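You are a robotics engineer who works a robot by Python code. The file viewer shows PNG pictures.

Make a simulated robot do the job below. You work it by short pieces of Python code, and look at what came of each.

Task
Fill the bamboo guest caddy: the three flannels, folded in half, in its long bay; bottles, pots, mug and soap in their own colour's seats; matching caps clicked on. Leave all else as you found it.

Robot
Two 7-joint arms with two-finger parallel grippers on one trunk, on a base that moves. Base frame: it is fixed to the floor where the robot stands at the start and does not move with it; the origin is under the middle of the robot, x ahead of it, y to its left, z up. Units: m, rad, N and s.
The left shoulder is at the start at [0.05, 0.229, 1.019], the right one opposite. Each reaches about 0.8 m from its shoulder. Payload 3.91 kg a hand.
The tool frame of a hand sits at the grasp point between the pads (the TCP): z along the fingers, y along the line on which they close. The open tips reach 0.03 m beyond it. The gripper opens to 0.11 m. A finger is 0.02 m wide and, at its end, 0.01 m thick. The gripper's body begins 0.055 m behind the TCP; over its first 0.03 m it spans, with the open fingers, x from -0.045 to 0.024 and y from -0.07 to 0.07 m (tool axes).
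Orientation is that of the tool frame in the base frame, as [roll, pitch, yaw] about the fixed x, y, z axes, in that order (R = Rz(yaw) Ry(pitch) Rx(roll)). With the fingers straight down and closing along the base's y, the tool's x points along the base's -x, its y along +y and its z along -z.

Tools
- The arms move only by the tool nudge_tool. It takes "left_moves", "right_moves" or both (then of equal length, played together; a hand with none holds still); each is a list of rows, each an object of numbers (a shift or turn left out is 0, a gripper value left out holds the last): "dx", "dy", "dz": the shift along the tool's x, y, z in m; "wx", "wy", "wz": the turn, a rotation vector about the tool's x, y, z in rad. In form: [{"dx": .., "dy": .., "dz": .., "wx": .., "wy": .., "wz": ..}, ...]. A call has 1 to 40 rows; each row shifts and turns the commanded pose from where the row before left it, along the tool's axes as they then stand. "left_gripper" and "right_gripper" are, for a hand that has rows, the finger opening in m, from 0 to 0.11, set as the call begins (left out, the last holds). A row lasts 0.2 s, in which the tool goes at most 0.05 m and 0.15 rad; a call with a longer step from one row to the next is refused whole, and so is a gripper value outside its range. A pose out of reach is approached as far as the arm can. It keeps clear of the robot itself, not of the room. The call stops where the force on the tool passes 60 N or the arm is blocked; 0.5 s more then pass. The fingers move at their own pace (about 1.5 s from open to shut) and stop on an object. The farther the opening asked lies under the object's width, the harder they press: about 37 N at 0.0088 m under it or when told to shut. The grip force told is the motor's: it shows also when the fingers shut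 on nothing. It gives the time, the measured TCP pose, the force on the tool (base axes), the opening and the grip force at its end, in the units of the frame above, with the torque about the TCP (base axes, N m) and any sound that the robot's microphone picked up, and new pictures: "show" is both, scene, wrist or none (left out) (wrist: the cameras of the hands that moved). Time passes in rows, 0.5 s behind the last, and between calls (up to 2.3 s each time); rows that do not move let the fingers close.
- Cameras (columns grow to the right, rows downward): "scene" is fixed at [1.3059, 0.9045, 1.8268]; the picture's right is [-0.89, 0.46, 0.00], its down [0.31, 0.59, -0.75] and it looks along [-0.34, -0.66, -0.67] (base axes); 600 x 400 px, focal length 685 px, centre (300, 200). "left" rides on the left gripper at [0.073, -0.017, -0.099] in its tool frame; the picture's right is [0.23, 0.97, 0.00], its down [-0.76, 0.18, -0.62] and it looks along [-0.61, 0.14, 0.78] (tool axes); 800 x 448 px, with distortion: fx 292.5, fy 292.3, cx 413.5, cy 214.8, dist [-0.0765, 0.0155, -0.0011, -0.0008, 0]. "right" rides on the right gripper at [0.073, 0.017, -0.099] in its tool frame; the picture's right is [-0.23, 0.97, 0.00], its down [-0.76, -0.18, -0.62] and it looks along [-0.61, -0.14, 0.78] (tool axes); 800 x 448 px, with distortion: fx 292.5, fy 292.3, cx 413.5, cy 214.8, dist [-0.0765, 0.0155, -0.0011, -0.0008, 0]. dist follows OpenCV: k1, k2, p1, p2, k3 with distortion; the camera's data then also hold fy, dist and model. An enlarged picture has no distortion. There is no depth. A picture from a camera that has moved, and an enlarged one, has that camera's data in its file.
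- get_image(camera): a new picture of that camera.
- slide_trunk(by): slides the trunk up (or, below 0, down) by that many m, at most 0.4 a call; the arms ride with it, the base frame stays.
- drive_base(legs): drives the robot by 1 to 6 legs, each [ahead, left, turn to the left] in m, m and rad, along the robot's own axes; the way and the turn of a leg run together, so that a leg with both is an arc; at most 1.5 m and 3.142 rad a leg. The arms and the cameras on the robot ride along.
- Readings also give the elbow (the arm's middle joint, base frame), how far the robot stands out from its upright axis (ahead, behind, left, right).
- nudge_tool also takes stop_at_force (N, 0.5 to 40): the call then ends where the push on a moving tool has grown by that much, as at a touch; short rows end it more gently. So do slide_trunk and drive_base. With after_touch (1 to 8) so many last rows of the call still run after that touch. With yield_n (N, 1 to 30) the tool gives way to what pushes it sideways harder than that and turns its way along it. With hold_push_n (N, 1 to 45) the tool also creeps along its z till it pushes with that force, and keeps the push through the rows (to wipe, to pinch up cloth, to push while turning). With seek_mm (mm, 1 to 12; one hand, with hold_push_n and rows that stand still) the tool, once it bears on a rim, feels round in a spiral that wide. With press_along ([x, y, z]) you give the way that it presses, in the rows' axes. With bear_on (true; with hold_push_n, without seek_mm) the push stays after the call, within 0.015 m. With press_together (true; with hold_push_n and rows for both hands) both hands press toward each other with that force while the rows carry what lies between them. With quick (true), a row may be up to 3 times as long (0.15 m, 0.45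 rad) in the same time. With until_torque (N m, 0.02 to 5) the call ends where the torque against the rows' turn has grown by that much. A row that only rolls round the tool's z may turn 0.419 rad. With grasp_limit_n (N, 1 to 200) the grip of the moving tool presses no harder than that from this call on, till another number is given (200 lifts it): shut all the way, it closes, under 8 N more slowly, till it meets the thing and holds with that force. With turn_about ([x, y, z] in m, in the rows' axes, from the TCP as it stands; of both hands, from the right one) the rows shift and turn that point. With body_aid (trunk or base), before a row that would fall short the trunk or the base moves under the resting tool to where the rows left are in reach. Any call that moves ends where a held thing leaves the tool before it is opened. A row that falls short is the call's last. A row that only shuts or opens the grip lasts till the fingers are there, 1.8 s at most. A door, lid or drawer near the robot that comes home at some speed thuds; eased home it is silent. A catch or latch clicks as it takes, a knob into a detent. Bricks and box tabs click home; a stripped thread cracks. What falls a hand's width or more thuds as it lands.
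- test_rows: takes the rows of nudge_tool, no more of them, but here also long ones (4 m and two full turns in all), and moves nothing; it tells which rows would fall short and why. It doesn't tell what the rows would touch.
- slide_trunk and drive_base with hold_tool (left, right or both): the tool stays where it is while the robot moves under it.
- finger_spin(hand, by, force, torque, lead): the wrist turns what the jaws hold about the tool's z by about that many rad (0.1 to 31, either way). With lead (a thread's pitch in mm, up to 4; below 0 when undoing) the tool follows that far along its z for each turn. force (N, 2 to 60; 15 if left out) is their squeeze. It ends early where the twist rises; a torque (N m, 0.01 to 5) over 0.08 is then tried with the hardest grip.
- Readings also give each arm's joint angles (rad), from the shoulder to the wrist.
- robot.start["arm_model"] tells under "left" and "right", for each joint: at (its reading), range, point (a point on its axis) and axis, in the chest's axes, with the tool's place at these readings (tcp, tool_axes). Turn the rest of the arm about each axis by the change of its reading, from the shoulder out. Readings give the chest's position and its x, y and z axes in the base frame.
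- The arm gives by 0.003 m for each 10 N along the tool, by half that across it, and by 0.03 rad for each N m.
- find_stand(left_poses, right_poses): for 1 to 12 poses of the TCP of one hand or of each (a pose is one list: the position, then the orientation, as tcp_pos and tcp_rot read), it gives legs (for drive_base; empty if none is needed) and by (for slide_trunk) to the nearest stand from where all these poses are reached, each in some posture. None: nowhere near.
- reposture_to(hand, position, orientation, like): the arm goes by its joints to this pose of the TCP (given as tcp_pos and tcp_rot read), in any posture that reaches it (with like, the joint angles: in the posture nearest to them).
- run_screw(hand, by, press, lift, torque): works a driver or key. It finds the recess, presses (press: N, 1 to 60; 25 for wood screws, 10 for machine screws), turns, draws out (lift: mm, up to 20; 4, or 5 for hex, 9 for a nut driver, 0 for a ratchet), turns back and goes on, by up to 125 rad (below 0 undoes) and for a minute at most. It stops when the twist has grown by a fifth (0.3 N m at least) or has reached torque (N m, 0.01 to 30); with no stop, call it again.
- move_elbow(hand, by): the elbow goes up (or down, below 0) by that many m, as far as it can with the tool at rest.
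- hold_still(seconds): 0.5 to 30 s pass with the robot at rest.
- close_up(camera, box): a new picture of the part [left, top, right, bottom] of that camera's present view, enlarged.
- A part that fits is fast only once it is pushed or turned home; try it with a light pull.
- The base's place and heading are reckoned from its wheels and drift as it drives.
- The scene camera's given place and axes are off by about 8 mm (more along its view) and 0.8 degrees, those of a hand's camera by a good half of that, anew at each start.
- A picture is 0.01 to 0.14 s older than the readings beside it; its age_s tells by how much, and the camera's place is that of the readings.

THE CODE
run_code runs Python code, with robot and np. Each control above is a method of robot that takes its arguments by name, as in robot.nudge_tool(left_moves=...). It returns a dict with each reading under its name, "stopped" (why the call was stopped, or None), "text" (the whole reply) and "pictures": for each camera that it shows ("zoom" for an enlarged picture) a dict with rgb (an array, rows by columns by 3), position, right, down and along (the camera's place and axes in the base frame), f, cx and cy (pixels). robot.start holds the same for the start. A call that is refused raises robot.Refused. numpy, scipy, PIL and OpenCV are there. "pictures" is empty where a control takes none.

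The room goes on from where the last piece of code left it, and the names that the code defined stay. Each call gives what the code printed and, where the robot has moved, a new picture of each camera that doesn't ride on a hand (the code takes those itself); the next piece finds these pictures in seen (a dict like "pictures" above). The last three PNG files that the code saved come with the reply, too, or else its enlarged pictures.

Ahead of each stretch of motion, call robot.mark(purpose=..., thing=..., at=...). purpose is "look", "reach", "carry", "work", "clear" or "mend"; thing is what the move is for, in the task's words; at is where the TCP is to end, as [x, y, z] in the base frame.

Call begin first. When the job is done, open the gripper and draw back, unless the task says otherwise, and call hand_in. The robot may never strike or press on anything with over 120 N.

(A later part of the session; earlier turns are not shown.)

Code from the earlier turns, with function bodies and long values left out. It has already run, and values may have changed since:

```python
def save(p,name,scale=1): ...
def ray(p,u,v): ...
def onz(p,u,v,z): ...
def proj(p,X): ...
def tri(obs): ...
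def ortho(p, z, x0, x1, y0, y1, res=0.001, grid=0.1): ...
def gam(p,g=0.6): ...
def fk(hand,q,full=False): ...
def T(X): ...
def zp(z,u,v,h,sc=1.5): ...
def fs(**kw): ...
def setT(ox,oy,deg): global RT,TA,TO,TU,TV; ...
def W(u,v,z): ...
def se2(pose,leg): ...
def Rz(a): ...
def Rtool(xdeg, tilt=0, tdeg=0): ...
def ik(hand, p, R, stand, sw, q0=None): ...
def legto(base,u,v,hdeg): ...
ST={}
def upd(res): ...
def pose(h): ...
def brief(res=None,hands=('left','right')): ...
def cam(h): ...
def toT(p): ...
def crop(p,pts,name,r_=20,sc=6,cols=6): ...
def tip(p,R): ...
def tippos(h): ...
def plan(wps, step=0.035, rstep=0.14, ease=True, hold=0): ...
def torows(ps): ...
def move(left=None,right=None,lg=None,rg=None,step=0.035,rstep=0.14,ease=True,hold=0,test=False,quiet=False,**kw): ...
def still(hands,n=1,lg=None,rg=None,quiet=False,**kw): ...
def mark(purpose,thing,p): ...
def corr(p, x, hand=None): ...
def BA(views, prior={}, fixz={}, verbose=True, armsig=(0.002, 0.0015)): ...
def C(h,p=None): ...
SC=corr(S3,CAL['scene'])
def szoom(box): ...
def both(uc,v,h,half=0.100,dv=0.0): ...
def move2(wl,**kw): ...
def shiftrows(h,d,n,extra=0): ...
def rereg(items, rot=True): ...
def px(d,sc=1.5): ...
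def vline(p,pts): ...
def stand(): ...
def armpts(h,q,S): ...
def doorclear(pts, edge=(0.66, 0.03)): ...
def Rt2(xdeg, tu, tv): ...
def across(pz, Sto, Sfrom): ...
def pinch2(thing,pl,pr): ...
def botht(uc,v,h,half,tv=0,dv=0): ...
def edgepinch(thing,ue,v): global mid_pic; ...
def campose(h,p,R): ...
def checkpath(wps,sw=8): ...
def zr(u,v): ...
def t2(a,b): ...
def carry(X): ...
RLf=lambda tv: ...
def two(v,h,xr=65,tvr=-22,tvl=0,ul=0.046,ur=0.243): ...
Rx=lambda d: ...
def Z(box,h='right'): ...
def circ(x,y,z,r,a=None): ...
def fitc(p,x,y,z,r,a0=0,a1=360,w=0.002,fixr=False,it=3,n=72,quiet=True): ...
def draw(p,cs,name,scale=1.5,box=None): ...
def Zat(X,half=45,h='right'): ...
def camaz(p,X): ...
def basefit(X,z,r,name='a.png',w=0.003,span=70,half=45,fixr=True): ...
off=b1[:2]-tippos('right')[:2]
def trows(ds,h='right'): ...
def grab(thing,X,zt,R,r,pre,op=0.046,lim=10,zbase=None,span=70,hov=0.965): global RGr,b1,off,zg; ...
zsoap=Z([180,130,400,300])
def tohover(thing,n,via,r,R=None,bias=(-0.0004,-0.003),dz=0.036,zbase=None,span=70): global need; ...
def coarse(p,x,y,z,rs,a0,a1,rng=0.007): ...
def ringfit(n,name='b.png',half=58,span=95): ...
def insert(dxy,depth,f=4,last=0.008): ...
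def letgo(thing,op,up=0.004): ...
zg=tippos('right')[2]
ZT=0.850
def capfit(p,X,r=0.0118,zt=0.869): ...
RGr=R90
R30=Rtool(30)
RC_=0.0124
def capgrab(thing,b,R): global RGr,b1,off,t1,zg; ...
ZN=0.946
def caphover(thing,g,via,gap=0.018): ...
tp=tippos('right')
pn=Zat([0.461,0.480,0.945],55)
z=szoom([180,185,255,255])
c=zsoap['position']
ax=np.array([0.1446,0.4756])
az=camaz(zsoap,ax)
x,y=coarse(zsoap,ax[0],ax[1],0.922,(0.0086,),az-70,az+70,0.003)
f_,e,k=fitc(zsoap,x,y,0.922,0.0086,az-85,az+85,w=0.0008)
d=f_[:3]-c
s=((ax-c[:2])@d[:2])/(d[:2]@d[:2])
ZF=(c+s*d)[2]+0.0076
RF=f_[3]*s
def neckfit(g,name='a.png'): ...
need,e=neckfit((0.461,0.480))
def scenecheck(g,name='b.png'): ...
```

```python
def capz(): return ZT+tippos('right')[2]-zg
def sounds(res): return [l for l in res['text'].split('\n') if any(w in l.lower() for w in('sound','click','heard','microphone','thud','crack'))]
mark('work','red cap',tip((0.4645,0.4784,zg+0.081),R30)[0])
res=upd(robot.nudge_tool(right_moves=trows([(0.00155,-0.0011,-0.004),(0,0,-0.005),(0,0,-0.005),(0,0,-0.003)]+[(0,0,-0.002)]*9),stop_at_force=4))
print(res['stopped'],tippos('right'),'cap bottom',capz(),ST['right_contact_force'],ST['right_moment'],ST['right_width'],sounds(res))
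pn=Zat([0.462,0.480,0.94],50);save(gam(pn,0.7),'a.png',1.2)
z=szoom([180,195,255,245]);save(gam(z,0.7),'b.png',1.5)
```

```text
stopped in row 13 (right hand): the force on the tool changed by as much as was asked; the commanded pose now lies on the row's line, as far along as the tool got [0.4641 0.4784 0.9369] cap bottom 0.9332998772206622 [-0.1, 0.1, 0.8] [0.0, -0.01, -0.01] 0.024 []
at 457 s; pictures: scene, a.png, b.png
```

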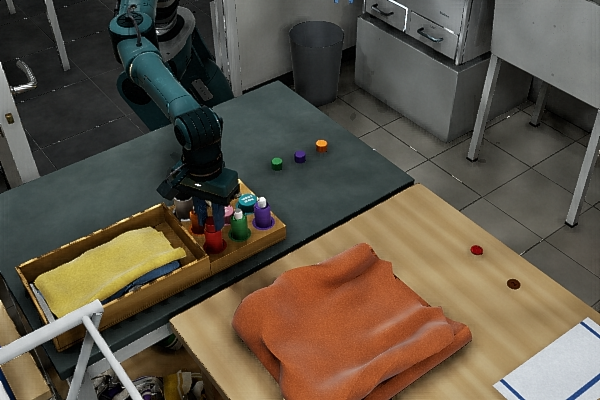

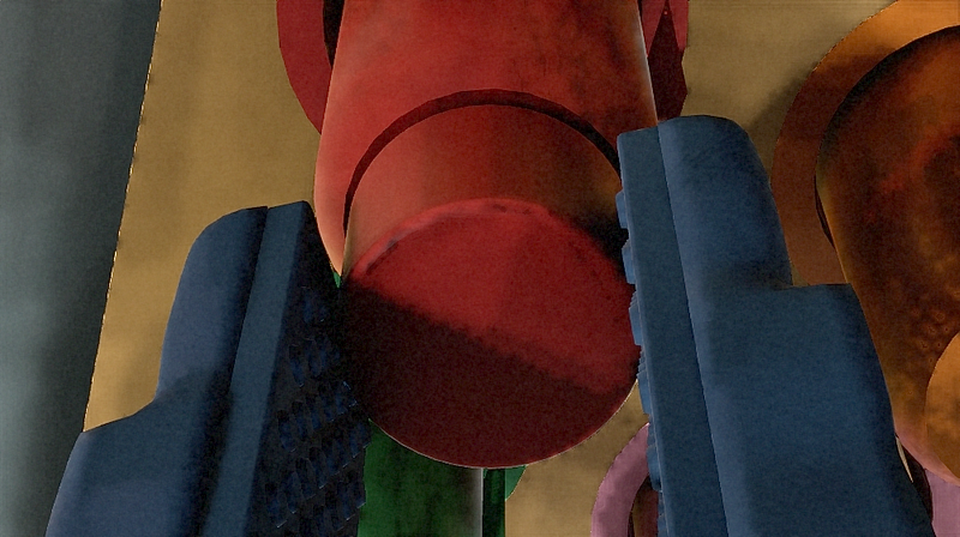

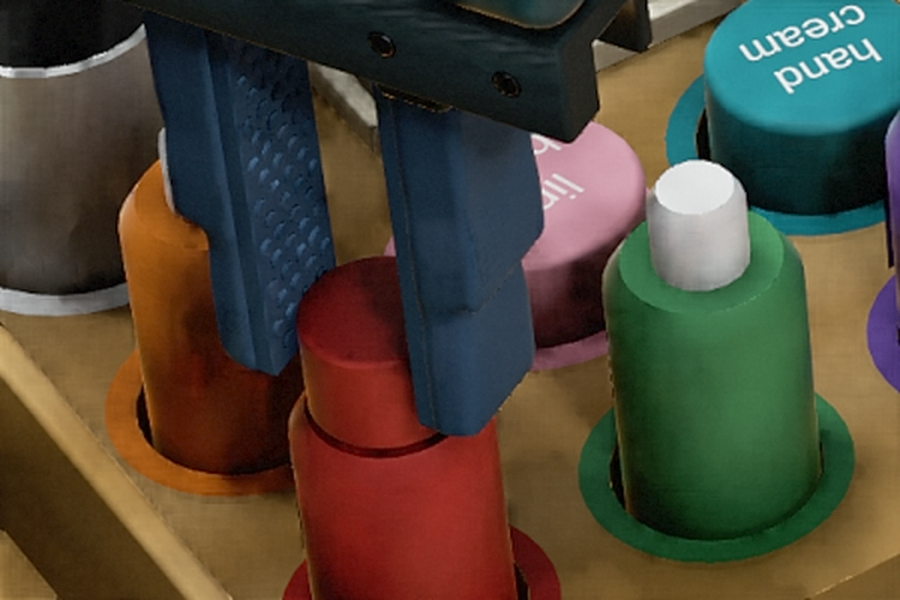

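```python
res=still(('right',),4,hold_push_n=20,quiet=True)
print('\n'.join(l for l in res['text'].split('\n') if not l.startswith('left')));print('cap bottom',capz(),tippos('right'))
pn=Zat([0.462,0.480,0.94],50);save(gam(pn,0.7),'a.png',1.2)
z=szoom([180,195,255,245]);save(gam(z,0.7),'b.png',1.5)
```

```text
clock: 457.9
right_tcp_pos: [0.9877, 0.0332, 0.9655]
right_tcp_rot: [-3.136, -0.002, 0.682]
right_contact_force: [-0.3, 2.4, 18.0]
right_mean force: [-0.47, 0.82, 12.98]
right_moment: [-0.02, -0.04, 0.0]
right_width: 0.024
right_gripper_force: 25.1
right_joint angles: [1.14, 1.361, -1.161, 0.564, -1.606, 1.487, 1.014]
right_elbow: [1.0061, -0.265, 1.179]
right joints allow a turn about the tool's z of: [1.92, -4.014]
trunk travel left (down, up): [-0.426, 0.077]
robot x, y, heading: [0.7985, -0.7688, 2.508]
stands out: [0.51, 0.3, 0.45, 0.85]
chest position: [0.797, -0.769, 1.2058]
chest axes: [[-0.8071, 0.5904, 0.0008], [-0.5904, -0.8071, -0.002], [-0.0005, -0.0021, 1.0]]
heard: snap
stops so far: 2
cap bottom 0.93190036833692 [0.4643 0.4782 0.9355]
at 458 s; pictures: scene, a.png, b.png
```

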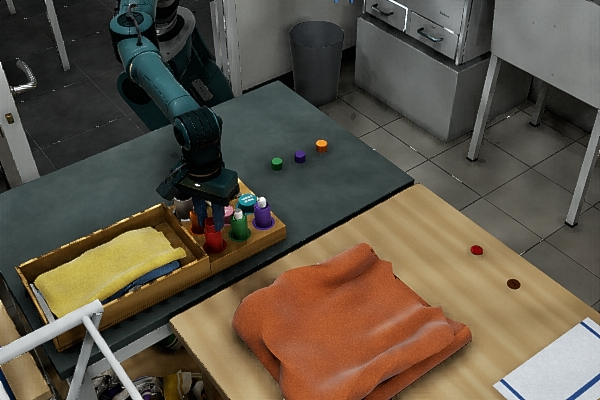

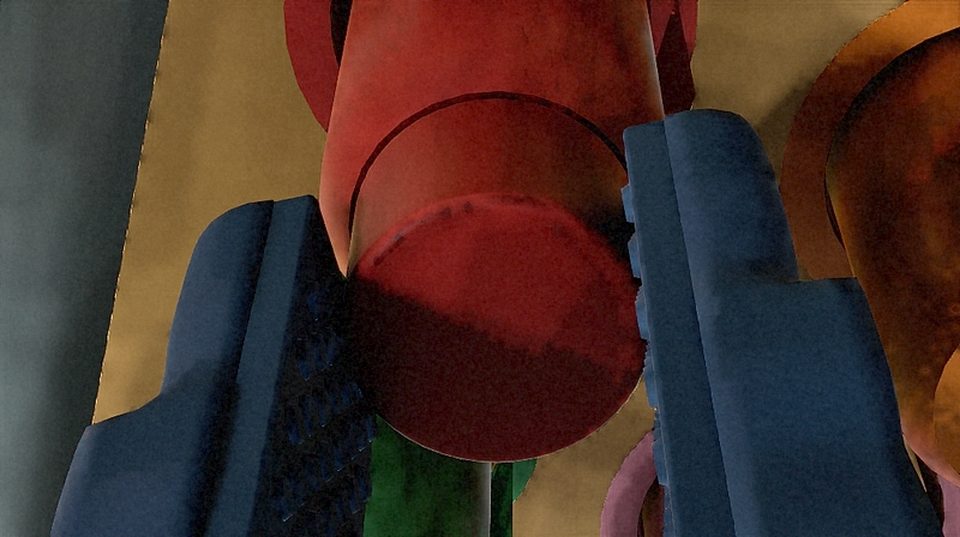

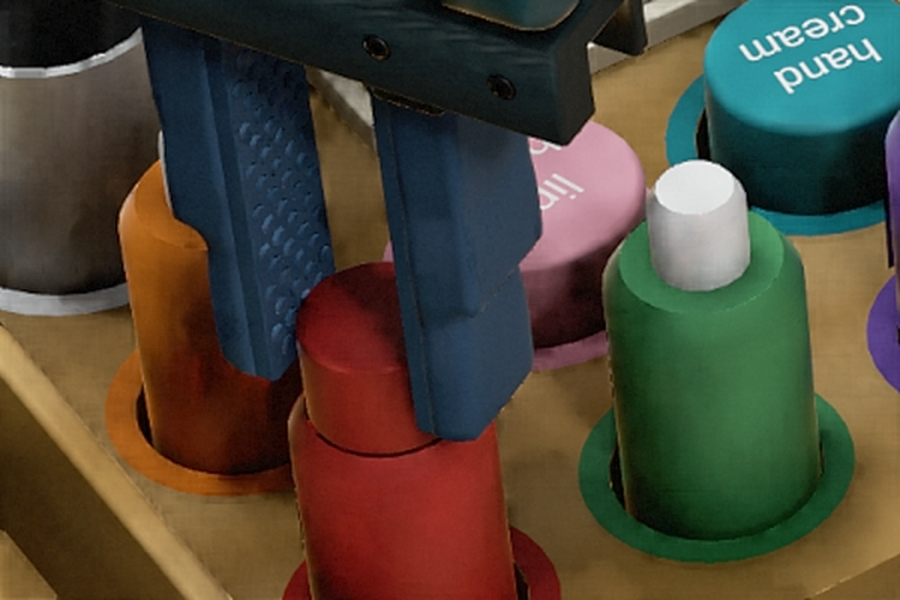

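```python
zhome=tippos('right')[2]
res=upd(robot.nudge_tool(right_moves=trows([(0,0,0.003),(0,0,0.003),(0,0,0.003)])+[{'dz':0.0}]*0))
print(tippos('right'),tippos('right')[2]-zhome,ST['right_contact_force'],[l for l in res['text'].split('\n') if l.startswith('heard')])
pn=Zat([0.462,0.480,0.94],50);save(gam(pn,0.7),'a.png',1.2)
z=szoom([180,195,255,245]);save(gam(z,0.7),'b.png',1.5)
```

```text
[0.4645 0.4783 0.9356] 9.950888374232747e-05 [-0.1, 0.0, 0.3] []
at 459 s; pictures: scene, a.png, b.png
```

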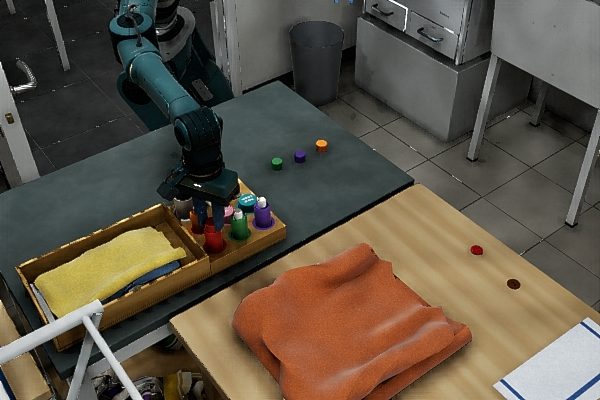

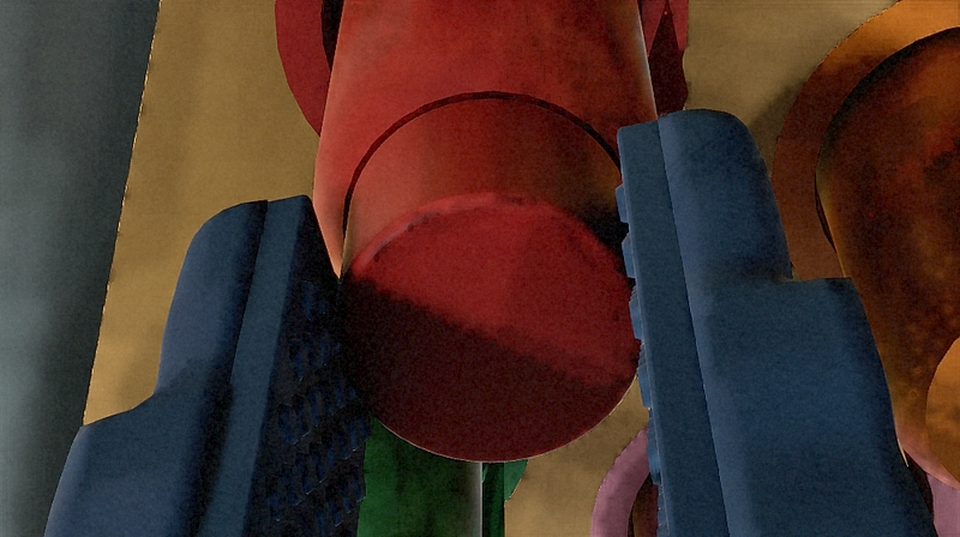

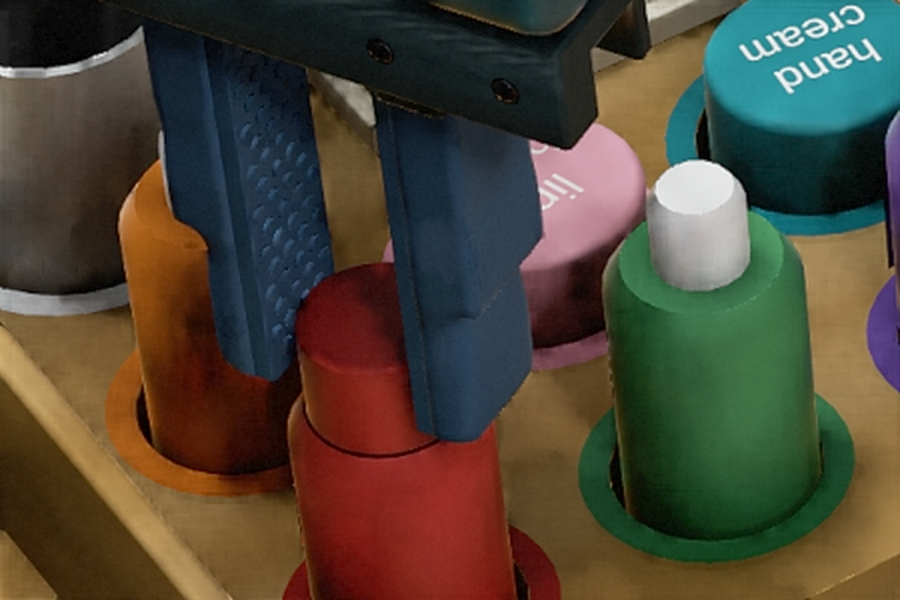

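```python
print(tippos('right'), capz(), off, zg)
```

```text
[0.4645 0.4783 0.9356] 0.9319998772206624 [-0.0027  0.0006] 0.8536001608275114
at 459 s; pictures: none, as the robot has not moved
```

```python
g=(0.4619,0.4796)
p0=Zat([g[0],g[1],0.925],50)
tp=tippos('right')
mark('work','red cap',tip((tp[0],tp[1],tp[2]+0.004),RGr)[0])
r=upd(robot.nudge_tool(right_moves=trows([(0,0,0.002),(0,0,0.002)])))
print(tippos('right'),capz(),ST['right_contact_force'],ST['right_width'])
p1=Zat([g[0],g[1],0.925],50)
from PIL import Image
a=np.vstack([gam(p0,0.7)['rgb'],gam(p1,0.7)['rgb']]);Image.fromarray(a.astype(np.uint8)).save('a.png');print(a.shape)
```

```text
[0.4645 0.478  0.94  ] 0.9363999372205662 [0.1, 0.1, -0.3] 0.024
(896, 800, 3)
at 459 s; pictures: scene, a.png
```

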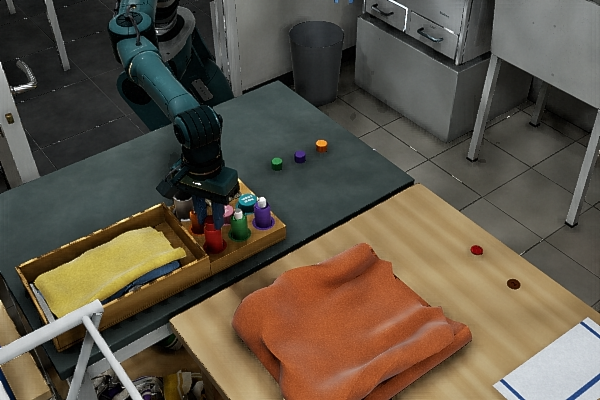

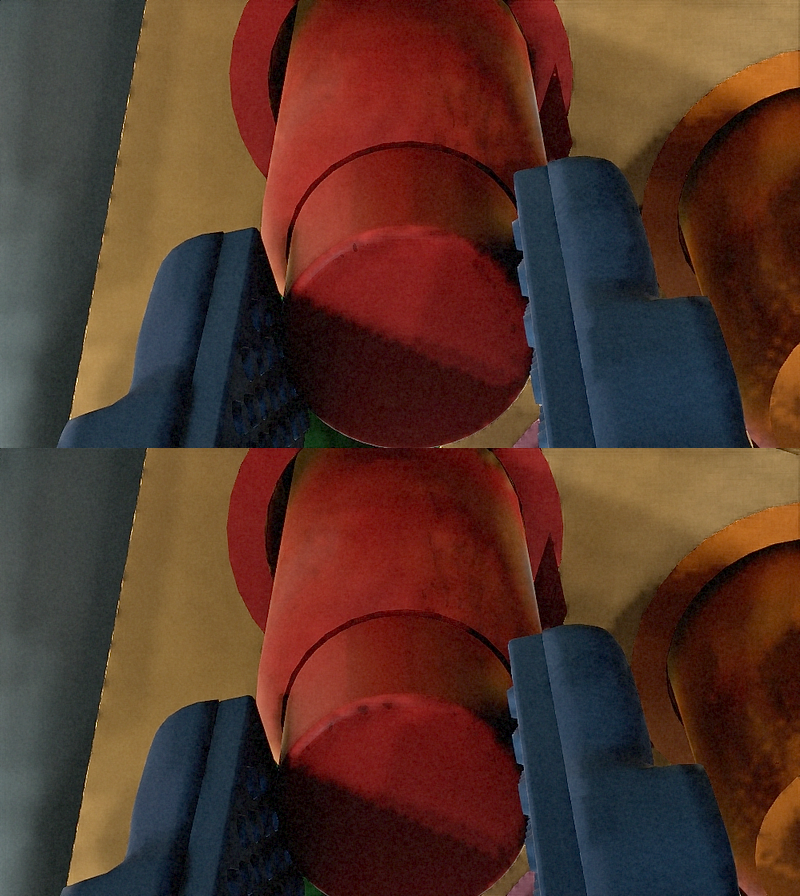

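```python
tp=tippos('right')
mark('work','red cap',tip((tp[0],tp[1],tp[2]-0.0045),RGr)[0])
r=upd(robot.nudge_tool(right_moves=trows([(0,0,-0.0025),(0,0,-0.0022)])))
print(tippos('right'),capz(),ST['right_contact_force'],ST['right_width'])
tp=letgo('red cap',0.038)
print(tippos('right'),ST['right_contact_force'],ST['right_width'])
X=(0.2115,0.3145)
mark('reach','green cap',tip((X[0],X[1],0.854),R30)[0])
wps=[tip((tp[0],tp[1],0.975),R30),tip((tp[0]-0.03,tp[1]-0.025,0.995),R30),tip((0.29,0.36,0.985),R30),tip((X[0]+0.01,X[1]+0.006,0.94),R30),tip((X[0],X[1],0.91),R30)]
move(right=wps,step=[0.02,0.03,0.04,0.035,0.02],test=True)
print(ST['right_joint angles'])
```

```text
[0.4648 0.4784 0.9358] 0.9321998772206623 [0.0, 0.2, 0.3] 0.024
[0.4645 0.4785 0.9397] [0.1, 0.1, 0.4] 0.0378
13 rows: every row is in reach
[1.154, 1.367, -1.157, 0.576, -1.62, 1.506, 1.019]
at 461 s; pictures: scene
```

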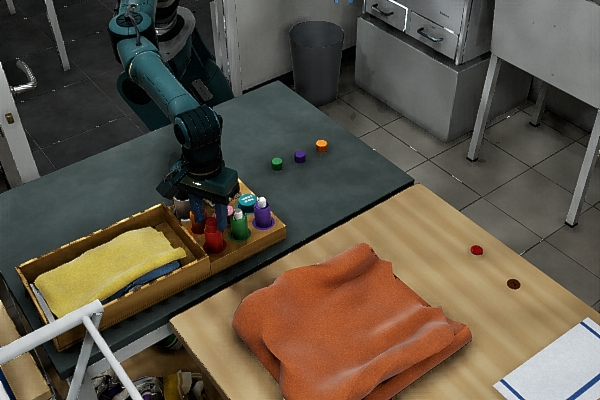

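```python
move(right=wps,step=[0.02,0.03,0.04,0.035,0.02],quiet=True)
print(tippos('right'),ST['right_contact_force'],ST['right_width'],ST['right_joint angles'])
p=Zat([X[0],X[1],0.86],40)
t,b=capfit(p,X,RC_,0.868);draw(p,[t,b],'a.png')
z=szoom([175,165,295,260]);Image.fromarray(gam(z,0.7)['rgb'].astype(np.uint8)).save('b.png')
```

```text
[0.212  0.3131 0.908 ] [0.0, 0.2, 0.4] 0.0378 [0.993, 1.477, -1.199, 1.799, -1.672, 1.388, 2.143]
top [0.2104 0.315  0.868  0.0125] 0.0 base [0.21   0.315  0.85   0.0125] 0.04 top z 0.8671
at 464 s; pictures: scene, a.png, b.png
```

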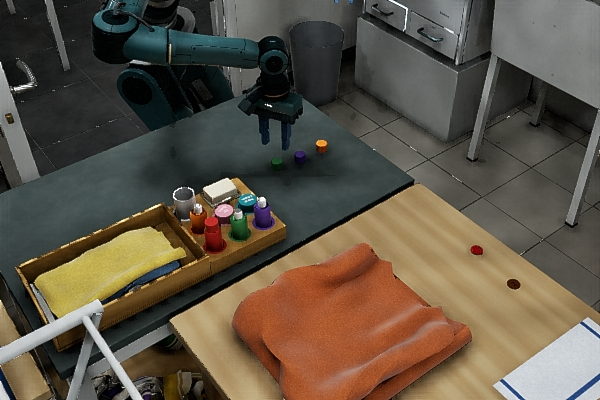

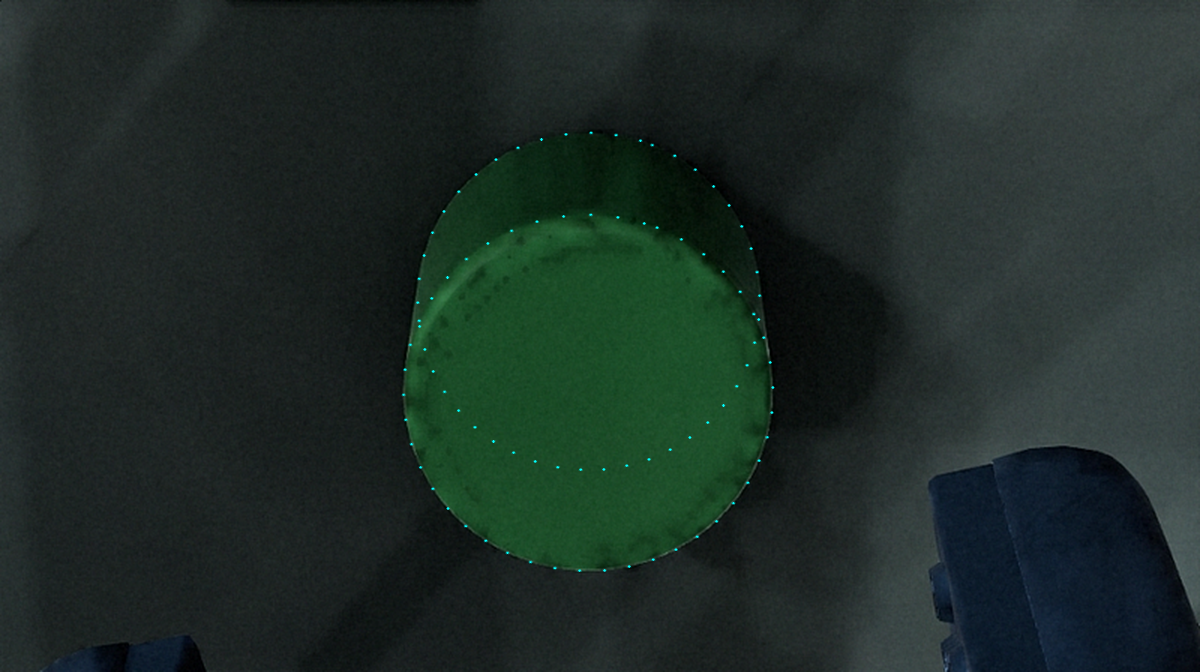

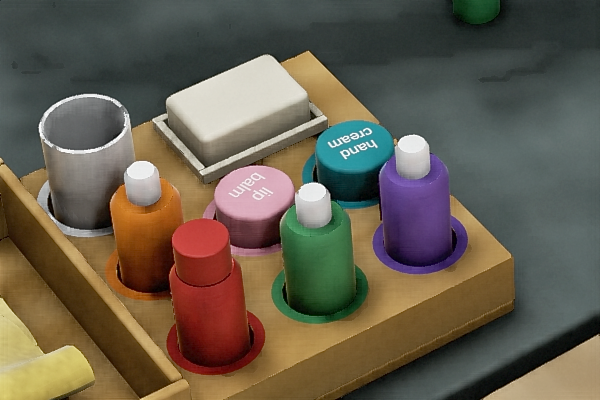

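```python
capgrab('green cap',b,R30)
```

```text
[0.2115 0.3141 0.8541] [0.1, 0.2, 0.5] 0.0378
[0.2118 0.314  0.8541] base [0.2098 0.3153 0.85   0.0125] 0.05 top [0.21   0.3153 0.8675 0.0125] 0.06 in jaws [-0.0011 -0.0021] 0.024 25.2 [0.1, 0.2, 0.3]
at 466 s; pictures: scene, a.png
```

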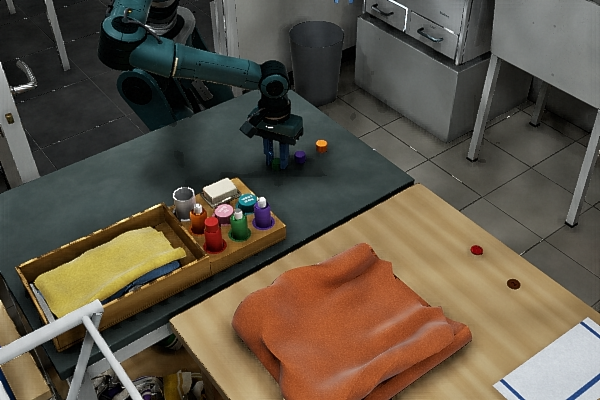

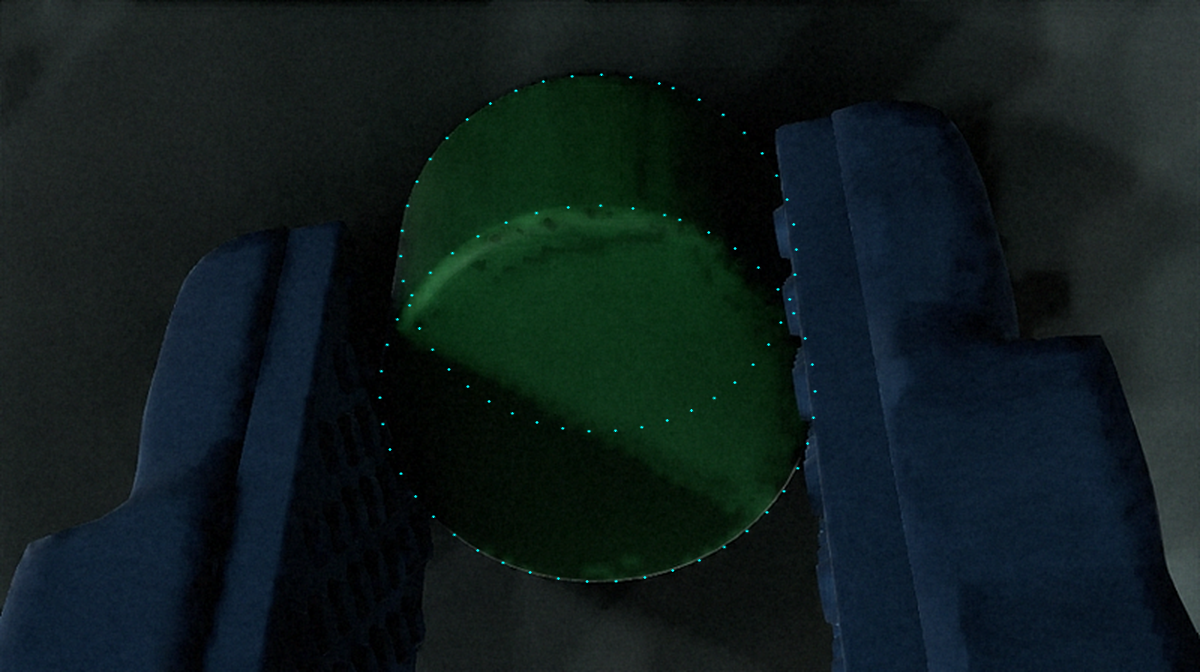

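```python
tp=tippos('right');g=(0.405,0.480)
via=[tip((tp[0]+0.002,tp[1]+0.002,zg+0.04),R30),tip((tp[0]+0.04,tp[1]+0.035,zg+0.105),R30),tip((0.33,0.415,zg+0.138),R30),tip((0.39,0.466,zg+0.138),R30)]
caphover('green cap',g,via)
need,e=neckfit(g)
```

```text
[0.4074 0.4794 0.9677] [-0.3, 0.2, 0.1] 0.024 [1.23, 1.372, -1.154, 0.77, -1.677, 1.583, 1.21]
foot [0.4052 0.4805 0.9308 0.0079] 0.04 free r 0.00782 top [0.4043 0.4812 0.946  0.0062] 0.25 cap [0.4058 0.4804 0.9636 0.0125] 0.04 pred [0.4054 0.4807]
need mm [-0.64  0.05] [-1.53  0.74]
at 470 s; pictures: scene, a.png
```

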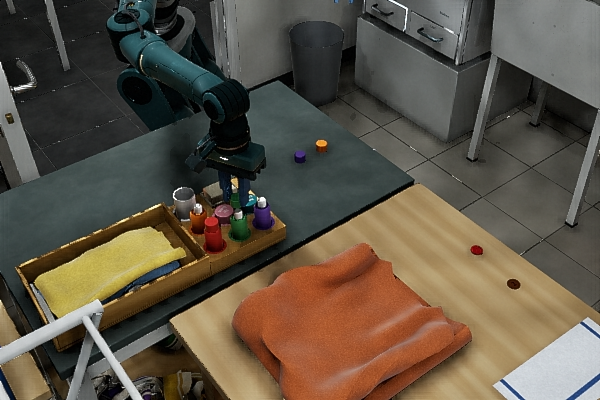

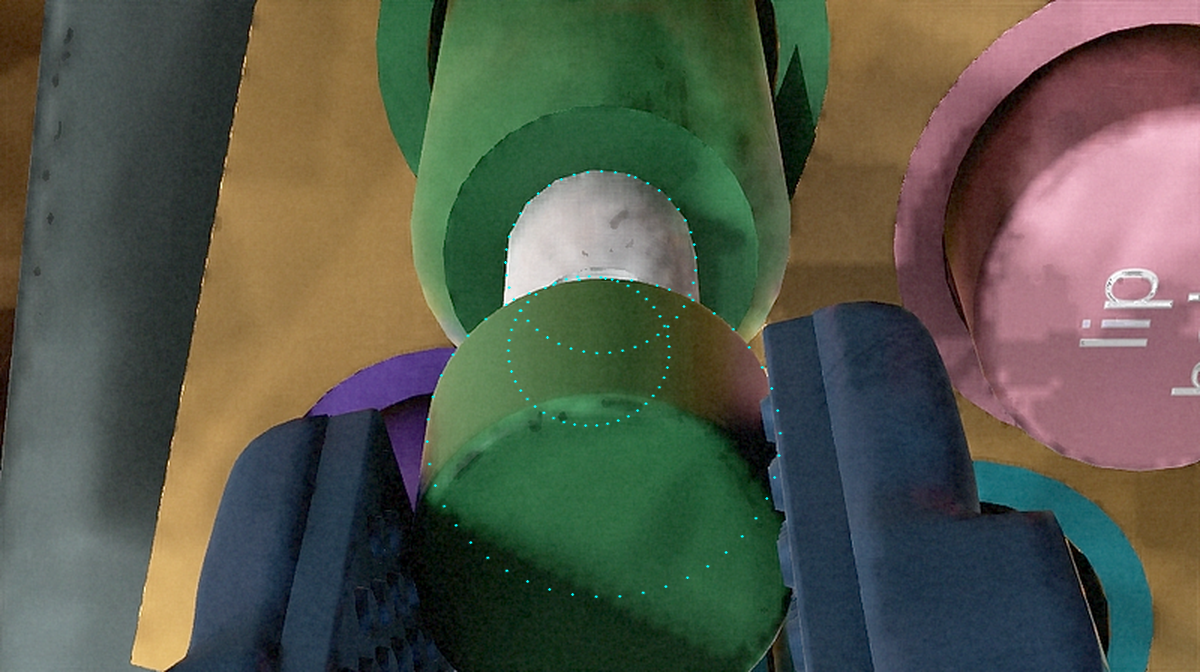

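```python
def capdown(thing,need):
    tp=tippos('right')
    mark('carry',thing,tip((tp[0]+need[0],tp[1]+need[1],zg+0.0833),RGr)[0])
    r=upd(robot.nudge_tool(right_moves=trows([(need[0],need[1],-0.004),(0,0,-0.005),(0,0,-0.005),(0,0,-0.003)]+[(0,0,-0.002)]*9),stop_at_force=4))
    print(r['stopped'],[l for l in r['text'].split('\n') if 'heard' in l],tippos('right'),round(capz(),4),ST['right_contact_force'],ST['right_width']);return r
def cappress(thing):
    tp=tippos('right')
    mark('work',thing,tip((tp[0],tp[1],zg+0.082),RGr)[0])
    r=still(('right',),4,hold_push_n=20,quiet=True)
    print(r['stopped'],[l for l in r['text'].split('\n') if 'heard' in l],tippos('right'),round(capz(),4),ST['right_contact_force'],ST['right_width']);return r
r=capdown('green cap',need)
if capz()<0.9345:
    r=cappress('green cap');print(r['text'])
p0=Zat([g[0],g[1],0.925],50);Image.fromarray(gam(p0,0.7)['rgb'].astype(np.uint8)).save('a.png')
```

```text
stopped in row 13 (right hand): the force on the tool changed by as much as was asked; the commanded pose now lies on the row's line, as far along as the tool got [] [0.4069 0.4786 0.9372] 0.9331 [0.2, 0.0, 0.7] 0.024
None ['heard: snap'] [0.4074 0.4786 0.9358] 0.9317 [1.7, 0.2, 18.3] 0.024
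clock: 474.4
left_tcp_pos: [0.3782, -0.5749, 1.0202]
left_tcp_rot: [-3.129, -0.152, 1.054]
left_contact_force: [0.0, 0.3, 0.4]
left_mean force: [0.12, 0.38, 0.66]
left_moment: [-0.06, 0.01, -0.03]
left_width: 0.0284
left_gripper_force: 0.0
left_joint angles: [1.89, 0.553, -1.97, 1.792, -1.311, 1.15, -0.314]
left_elbow: [0.3238, -0.8869, 1.285]
right_tcp_pos: [0.9314, 0.0245, 0.9658]
right_tcp_rot: [-3.14, -0.004, 0.679]
right_contact_force: [1.7, 0.2, 18.3]
right_mean force: [0.83, 0.84, 13.07]
right_moment: [-0.04, -0.04, 0.01]
right_width: 0.024
right_gripper_force: 24.7
right_joint angles: [1.14, 1.356, -1.168, 0.749, -1.618, 1.492, 1.206]
right_elbow: [1.0049, -0.2649, 1.1781]
right joints allow a turn about the tool's z of: [1.745, -4.189]
trunk travel left (down, up): [-0.426, 0.077]
robot x, y, heading: [0.7985, -0.7689, 2.508]
stands out: [0.51, 0.3, 0.45, 0.81]
chest position: [0.7972, -0.7694, 1.2059]
chest axes: [[-0.807, 0.5905, 0.0012], [-0.5905, -0.807, -0.0021], [-0.0003, -0.0025, 1.0]]
heard: snap
stops so far: 2
at 474 s; pictures: scene, a.png
```

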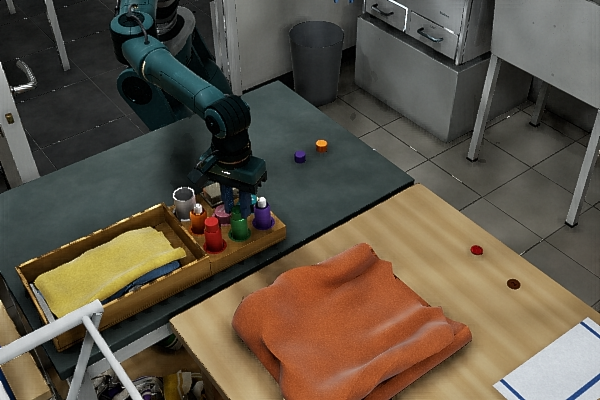

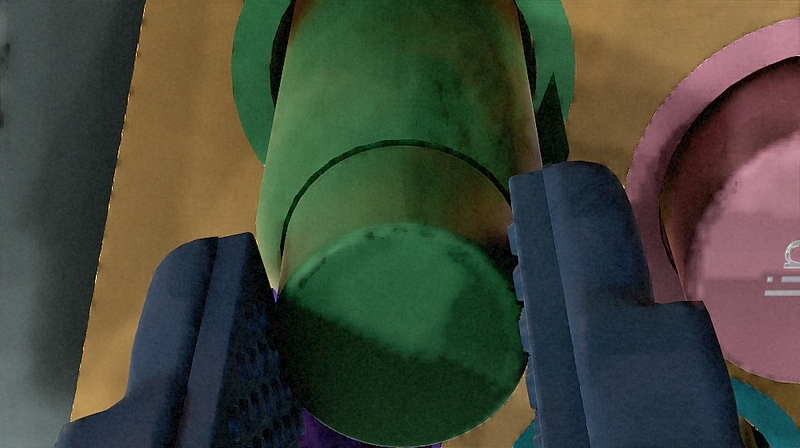

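```python
def cappull(thing,g):
    tp=tippos('right');p0=Zat([g[0],g[1],0.925],50)
    mark('work',thing,tip((tp[0],tp[1],tp[2]+0.004),RGr)[0])
    r=upd(robot.nudge_tool(right_moves=trows([(0,0,0.004),(0,0,0.004),(0,0,0.004)])))
    print([l for l in r['text'].split('\n') if 'heard' in l],tippos('right'),round(capz(),4),ST['right_contact_force'],ST['right_width'])
    p1=Zat([g[0],g[1],0.925],50)
    Image.fromarray(np.vstack([gam(p0,0.7)['rgb'],gam(p1,0.7)['rgb']]).astype(np.uint8)).save('a.png');return tp
tp0=cappull('green cap',g)
```

```text
[] [0.4068 0.4787 0.9391] 0.935 [-0.1, -0.1, -0.2] 0.024
at 475 s; pictures: scene, a.png
```

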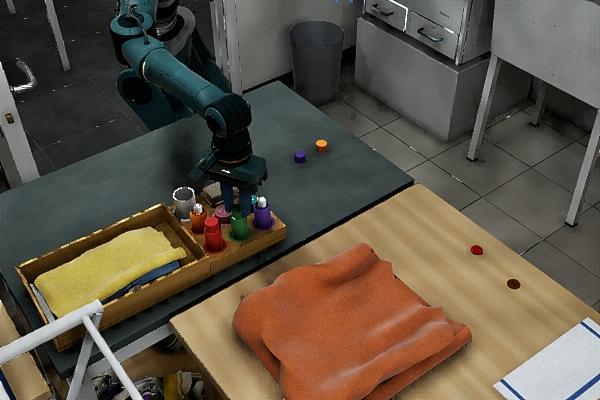

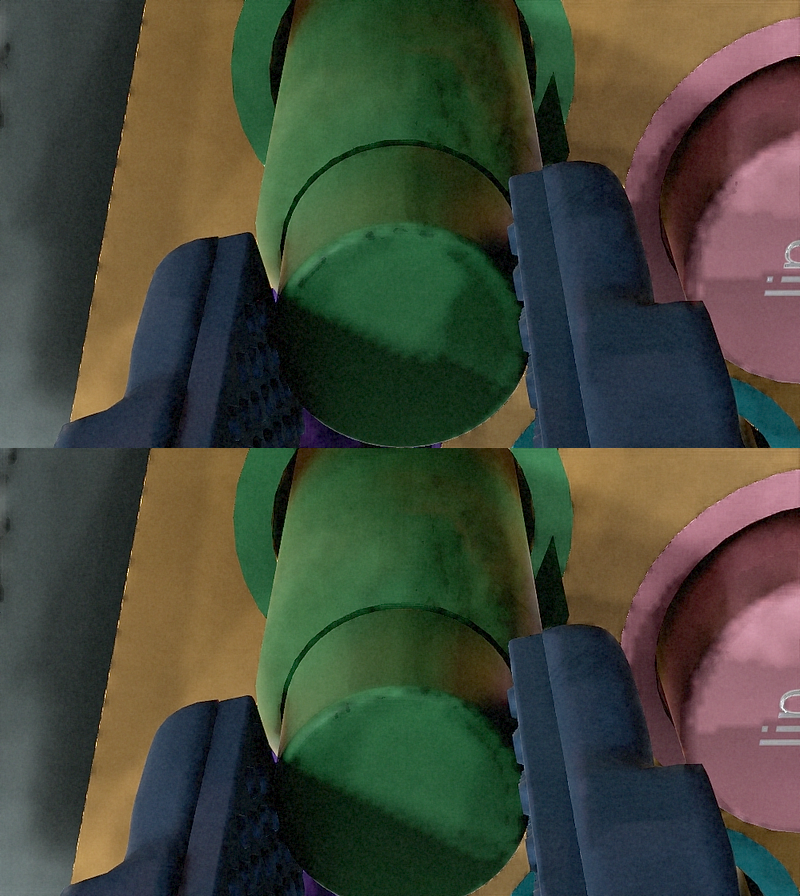

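```python
def capback(thing,tp0):
    tp=tippos('right');d=tp[2]-tp0[2]
    mark('work',thing,tip(tp0,RGr)[0])
    upd(robot.nudge_tool(right_moves=trows([(0,0,-d*0.6),(0,0,-d*0.4)])))
    print(tippos('right'),round(capz(),4),ST['right_contact_force'],ST['right_width'])
    return letgo(thing,0.038)
tp=capback('green cap',tp0)
print(tippos('right'),ST['right_contact_force'],ST['right_width'])
X=(0.1515,0.324)
mark('reach','purple cap',tip((X[0],X[1],0.854),R30)[0])
wps=[tip((tp[0],tp[1],0.975),R30),tip((tp[0]-0.03,tp[1]-0.025,0.995),R30),tip((0.24,0.375,0.985),R30),tip((X[0]+0.01,X[1]+0.006,0.94),R30),tip((X[0],X[1],0.91),R30)]
move(right=wps,step=[0.02,0.03,0.04,0.035,0.02],quiet=True)
print(tippos('right'),ST['right_contact_force'],ST['right_width'],ST['right_joint angles'])
p=Zat([X[0],X[1],0.86],40)
t,b=capfit(p,X,RC_,0.868);draw(p,[t,b],'a.png')
z=szoom([175,165,295,260]);Image.fromarray(gam(z,0.7)['rgb'].astype(np.uint8)).save('b.png')
```

```text
[0.4071 0.4791 0.9359] 0.9318 [0.2, -0.2, 2.0] 0.024
[0.4071 0.4788 0.9397] [0.1, 0.1, 0.2] 0.0381
[0.1517 0.3225 0.9108] [0.1, -0.1, 0.6] 0.0381 [1.101, 1.295, -1.239, 1.698, -1.709, 1.463, 2.21]
top [0.1537 0.3242 0.868  0.0124] 0.04 base [0.1535 0.3242 0.85   0.0124] 0.04 top z 0.8673
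at 480 s; pictures: scene, a.png, b.png
```

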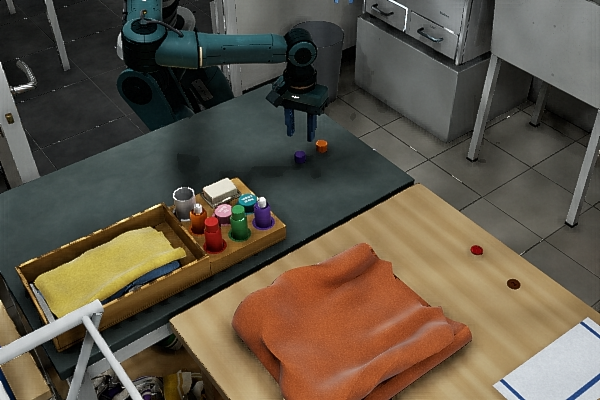

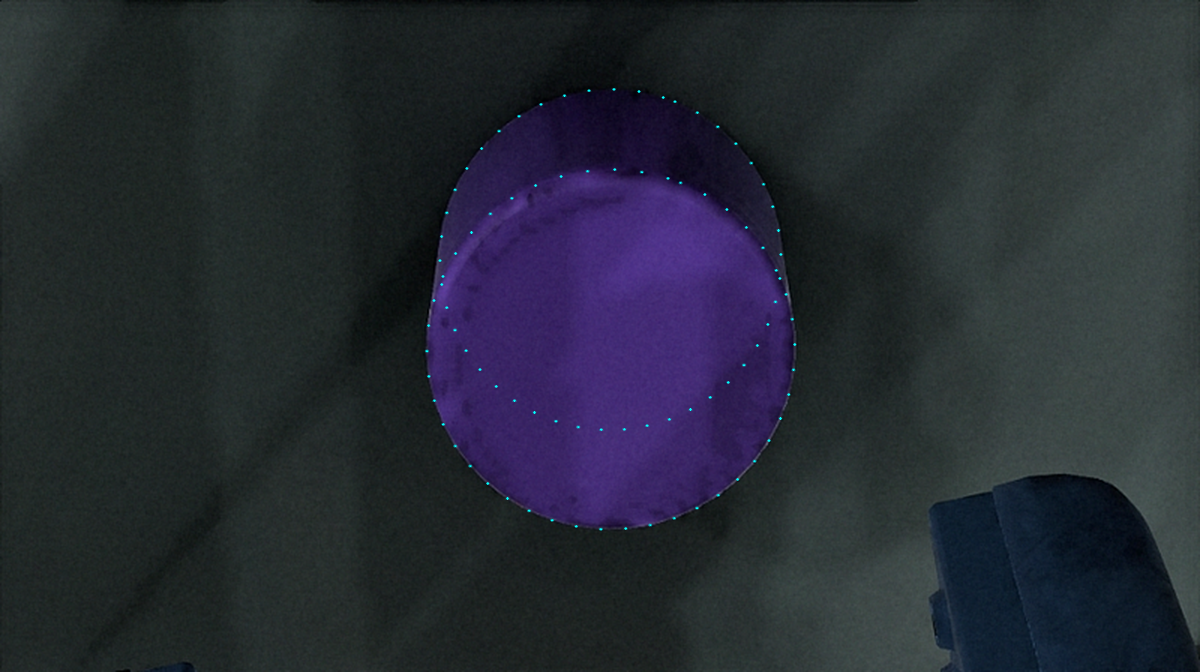

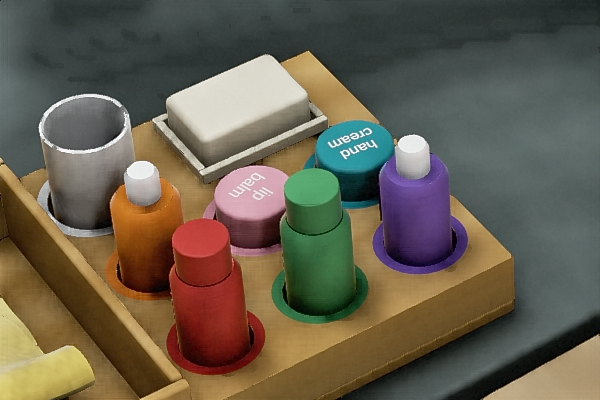

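```python
capgrab('purple cap',b,R30)
assert 0.022<ST['right_width']<0.026 and np.linalg.norm(off)<0.0045
import shutil;shutil.copy('a.png','b.png')
tp=tippos('right');g=(0.351,0.478)
via=[tip((tp[0]+0.002,tp[1]+0.002,zg+0.04),R30),tip((tp[0]+0.04,tp[1]+0.035,zg+0.105),R30),tip((0.275,0.418,zg+0.138),R30),tip((0.336,0.465,zg+0.138),R30)]
caphover('purple cap',g,via)
need,e=neckfit(g)
```

```text
[0.1552 0.3235 0.8533] [0.1, 0.4, 0.6] 0.0381
[0.1553 0.3234 0.8532] base [0.1528 0.3245 0.85   0.0125] 0.04 top [0.1531 0.3244 0.8675 0.0125] 0.05 in jaws [-0.0017 -0.0022] 0.024 24.9 [0.3, 0.3, 0.7]
[0.3526 0.4767 0.9676] [0.1, 0.4, 0.3] 0.024 [1.187, 1.332, -1.08, 0.894, -1.716, 1.606, 1.367]
foot [0.3511 0.4791 0.9308 0.0079] 0.04 free r 0.00783 top [0.3512 0.4791 0.946  0.0062] 0.04 cap [0.3501 0.4775 0.9644 0.0125] 0.04 pred [0.3501 0.4778]
need mm [1.03 1.63] [1.06 1.62]
at 486 s; pictures: scene, b.png, a.png
```

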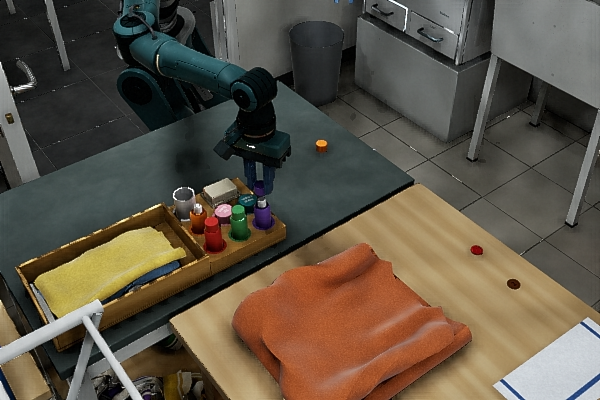

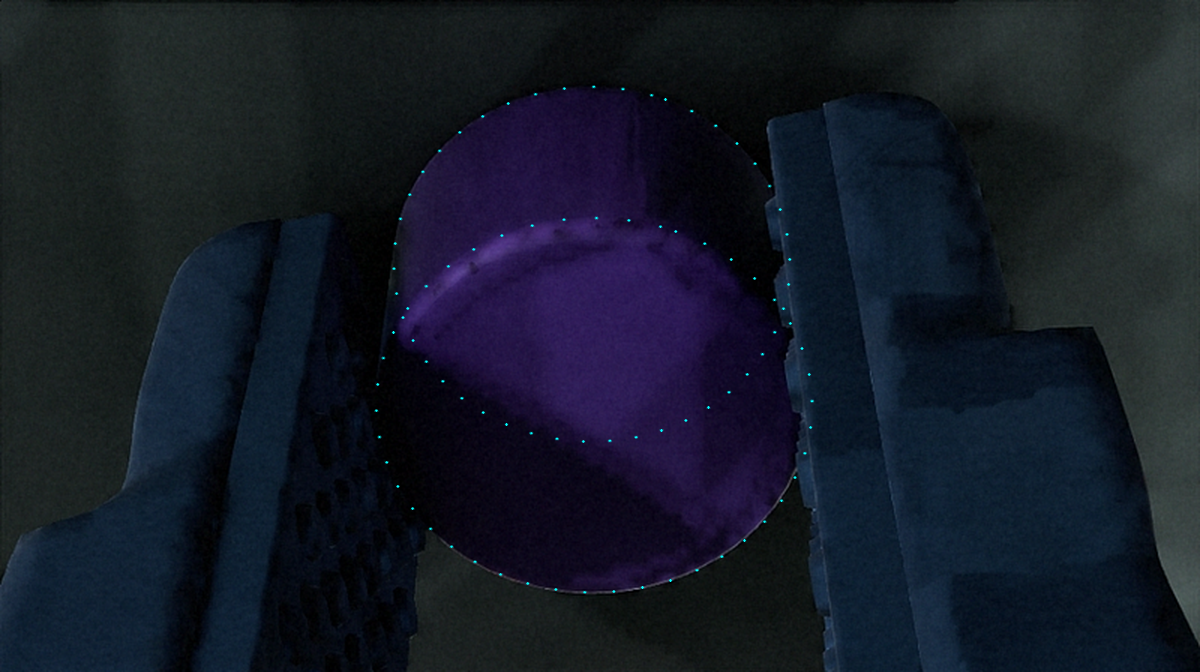

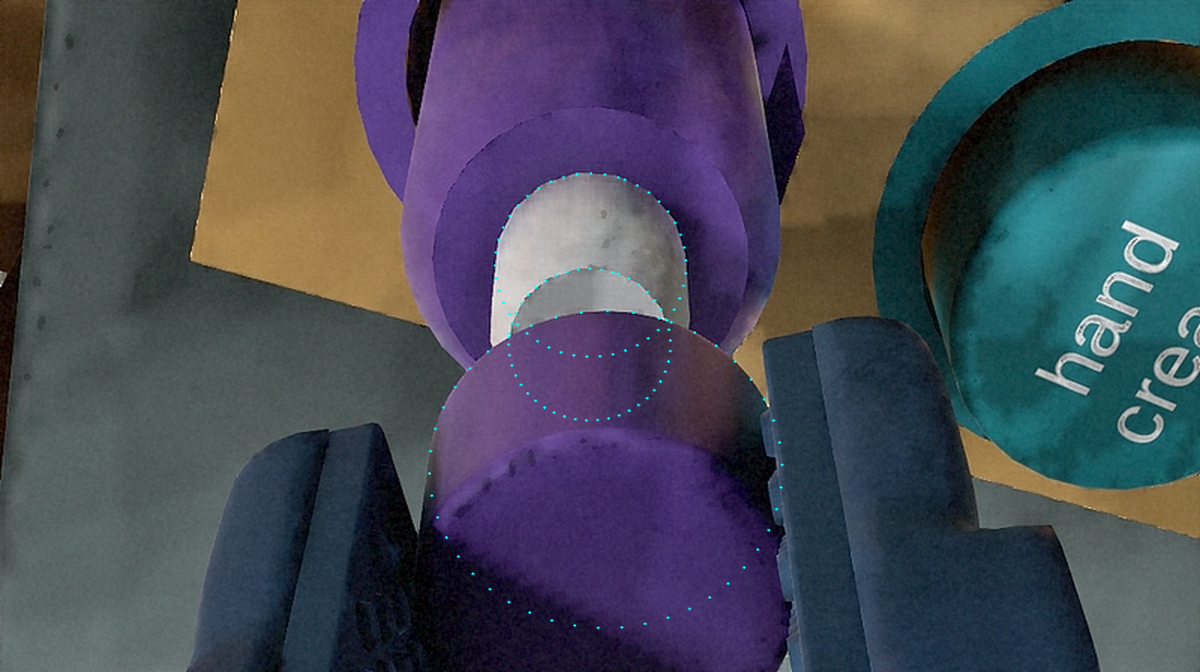

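```python
r=capdown('purple cap',need)
if capz()<0.9345:
    r=cappress('purple cap')
    if 'heard: snap' in r['text']:
        tp0=cappull('purple cap',g)
    else:
        p0=Zat([g[0],g[1],0.925],50);Image.fromarray(gam(p0,0.7)['rgb'].astype(np.uint8)).save('a.png')
else:
    p0=Zat([g[0],g[1],0.925],50);Image.fromarray(gam(p0,0.7)['rgb'].astype(np.uint8)).save('a.png')
```

```text
stopped in row 13 (right hand): the force on the tool changed by as much as was asked; the commanded pose now lies on the row's line, as far along as the tool got [] [0.3538 0.478  0.9361] 0.9329 [0.1, 0.1, 1.1] 0.024
None [] [0.3543 0.4783 0.9356] 0.9324 [-0.3, -0.9, 19.0] 0.024
at 491 s; pictures: scene, a.png
```

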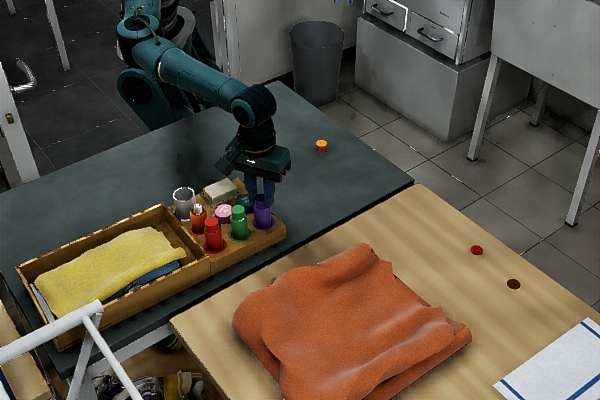

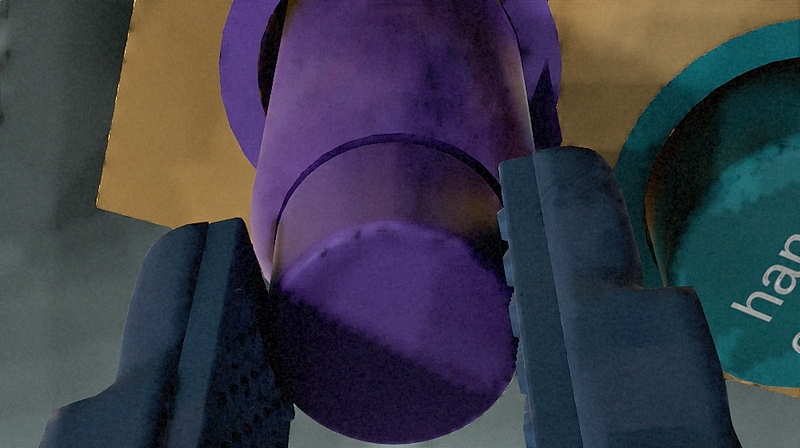

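```python
def cappress(thing,F=20):
    tp=tippos('right')
    mark('work',thing,tip((tp[0],tp[1],zg+0.082),RGr)[0])
    r=still(('right',),4,hold_push_n=F,quiet=True)
    print(r['stopped'],[l for l in r['text'].split('\n') if 'heard' in l],tippos('right'),round(capz(),4),ST['right_contact_force'],ST['right_width']);return r
r=cappress('purple cap',30)
p1=Zat([g[0],g[1],0.925],50);Image.fromarray(np.vstack([gam(p0,0.7)['rgb'],gam(p1,0.7)['rgb']]).astype(np.uint8)).save('a.png')
```

```text
None ['heard: snap'] [0.3542 0.4782 0.9341] 0.9309 [1.0, -1.5, 29.4] 0.024
at 492 s; pictures: scene, a.png
```

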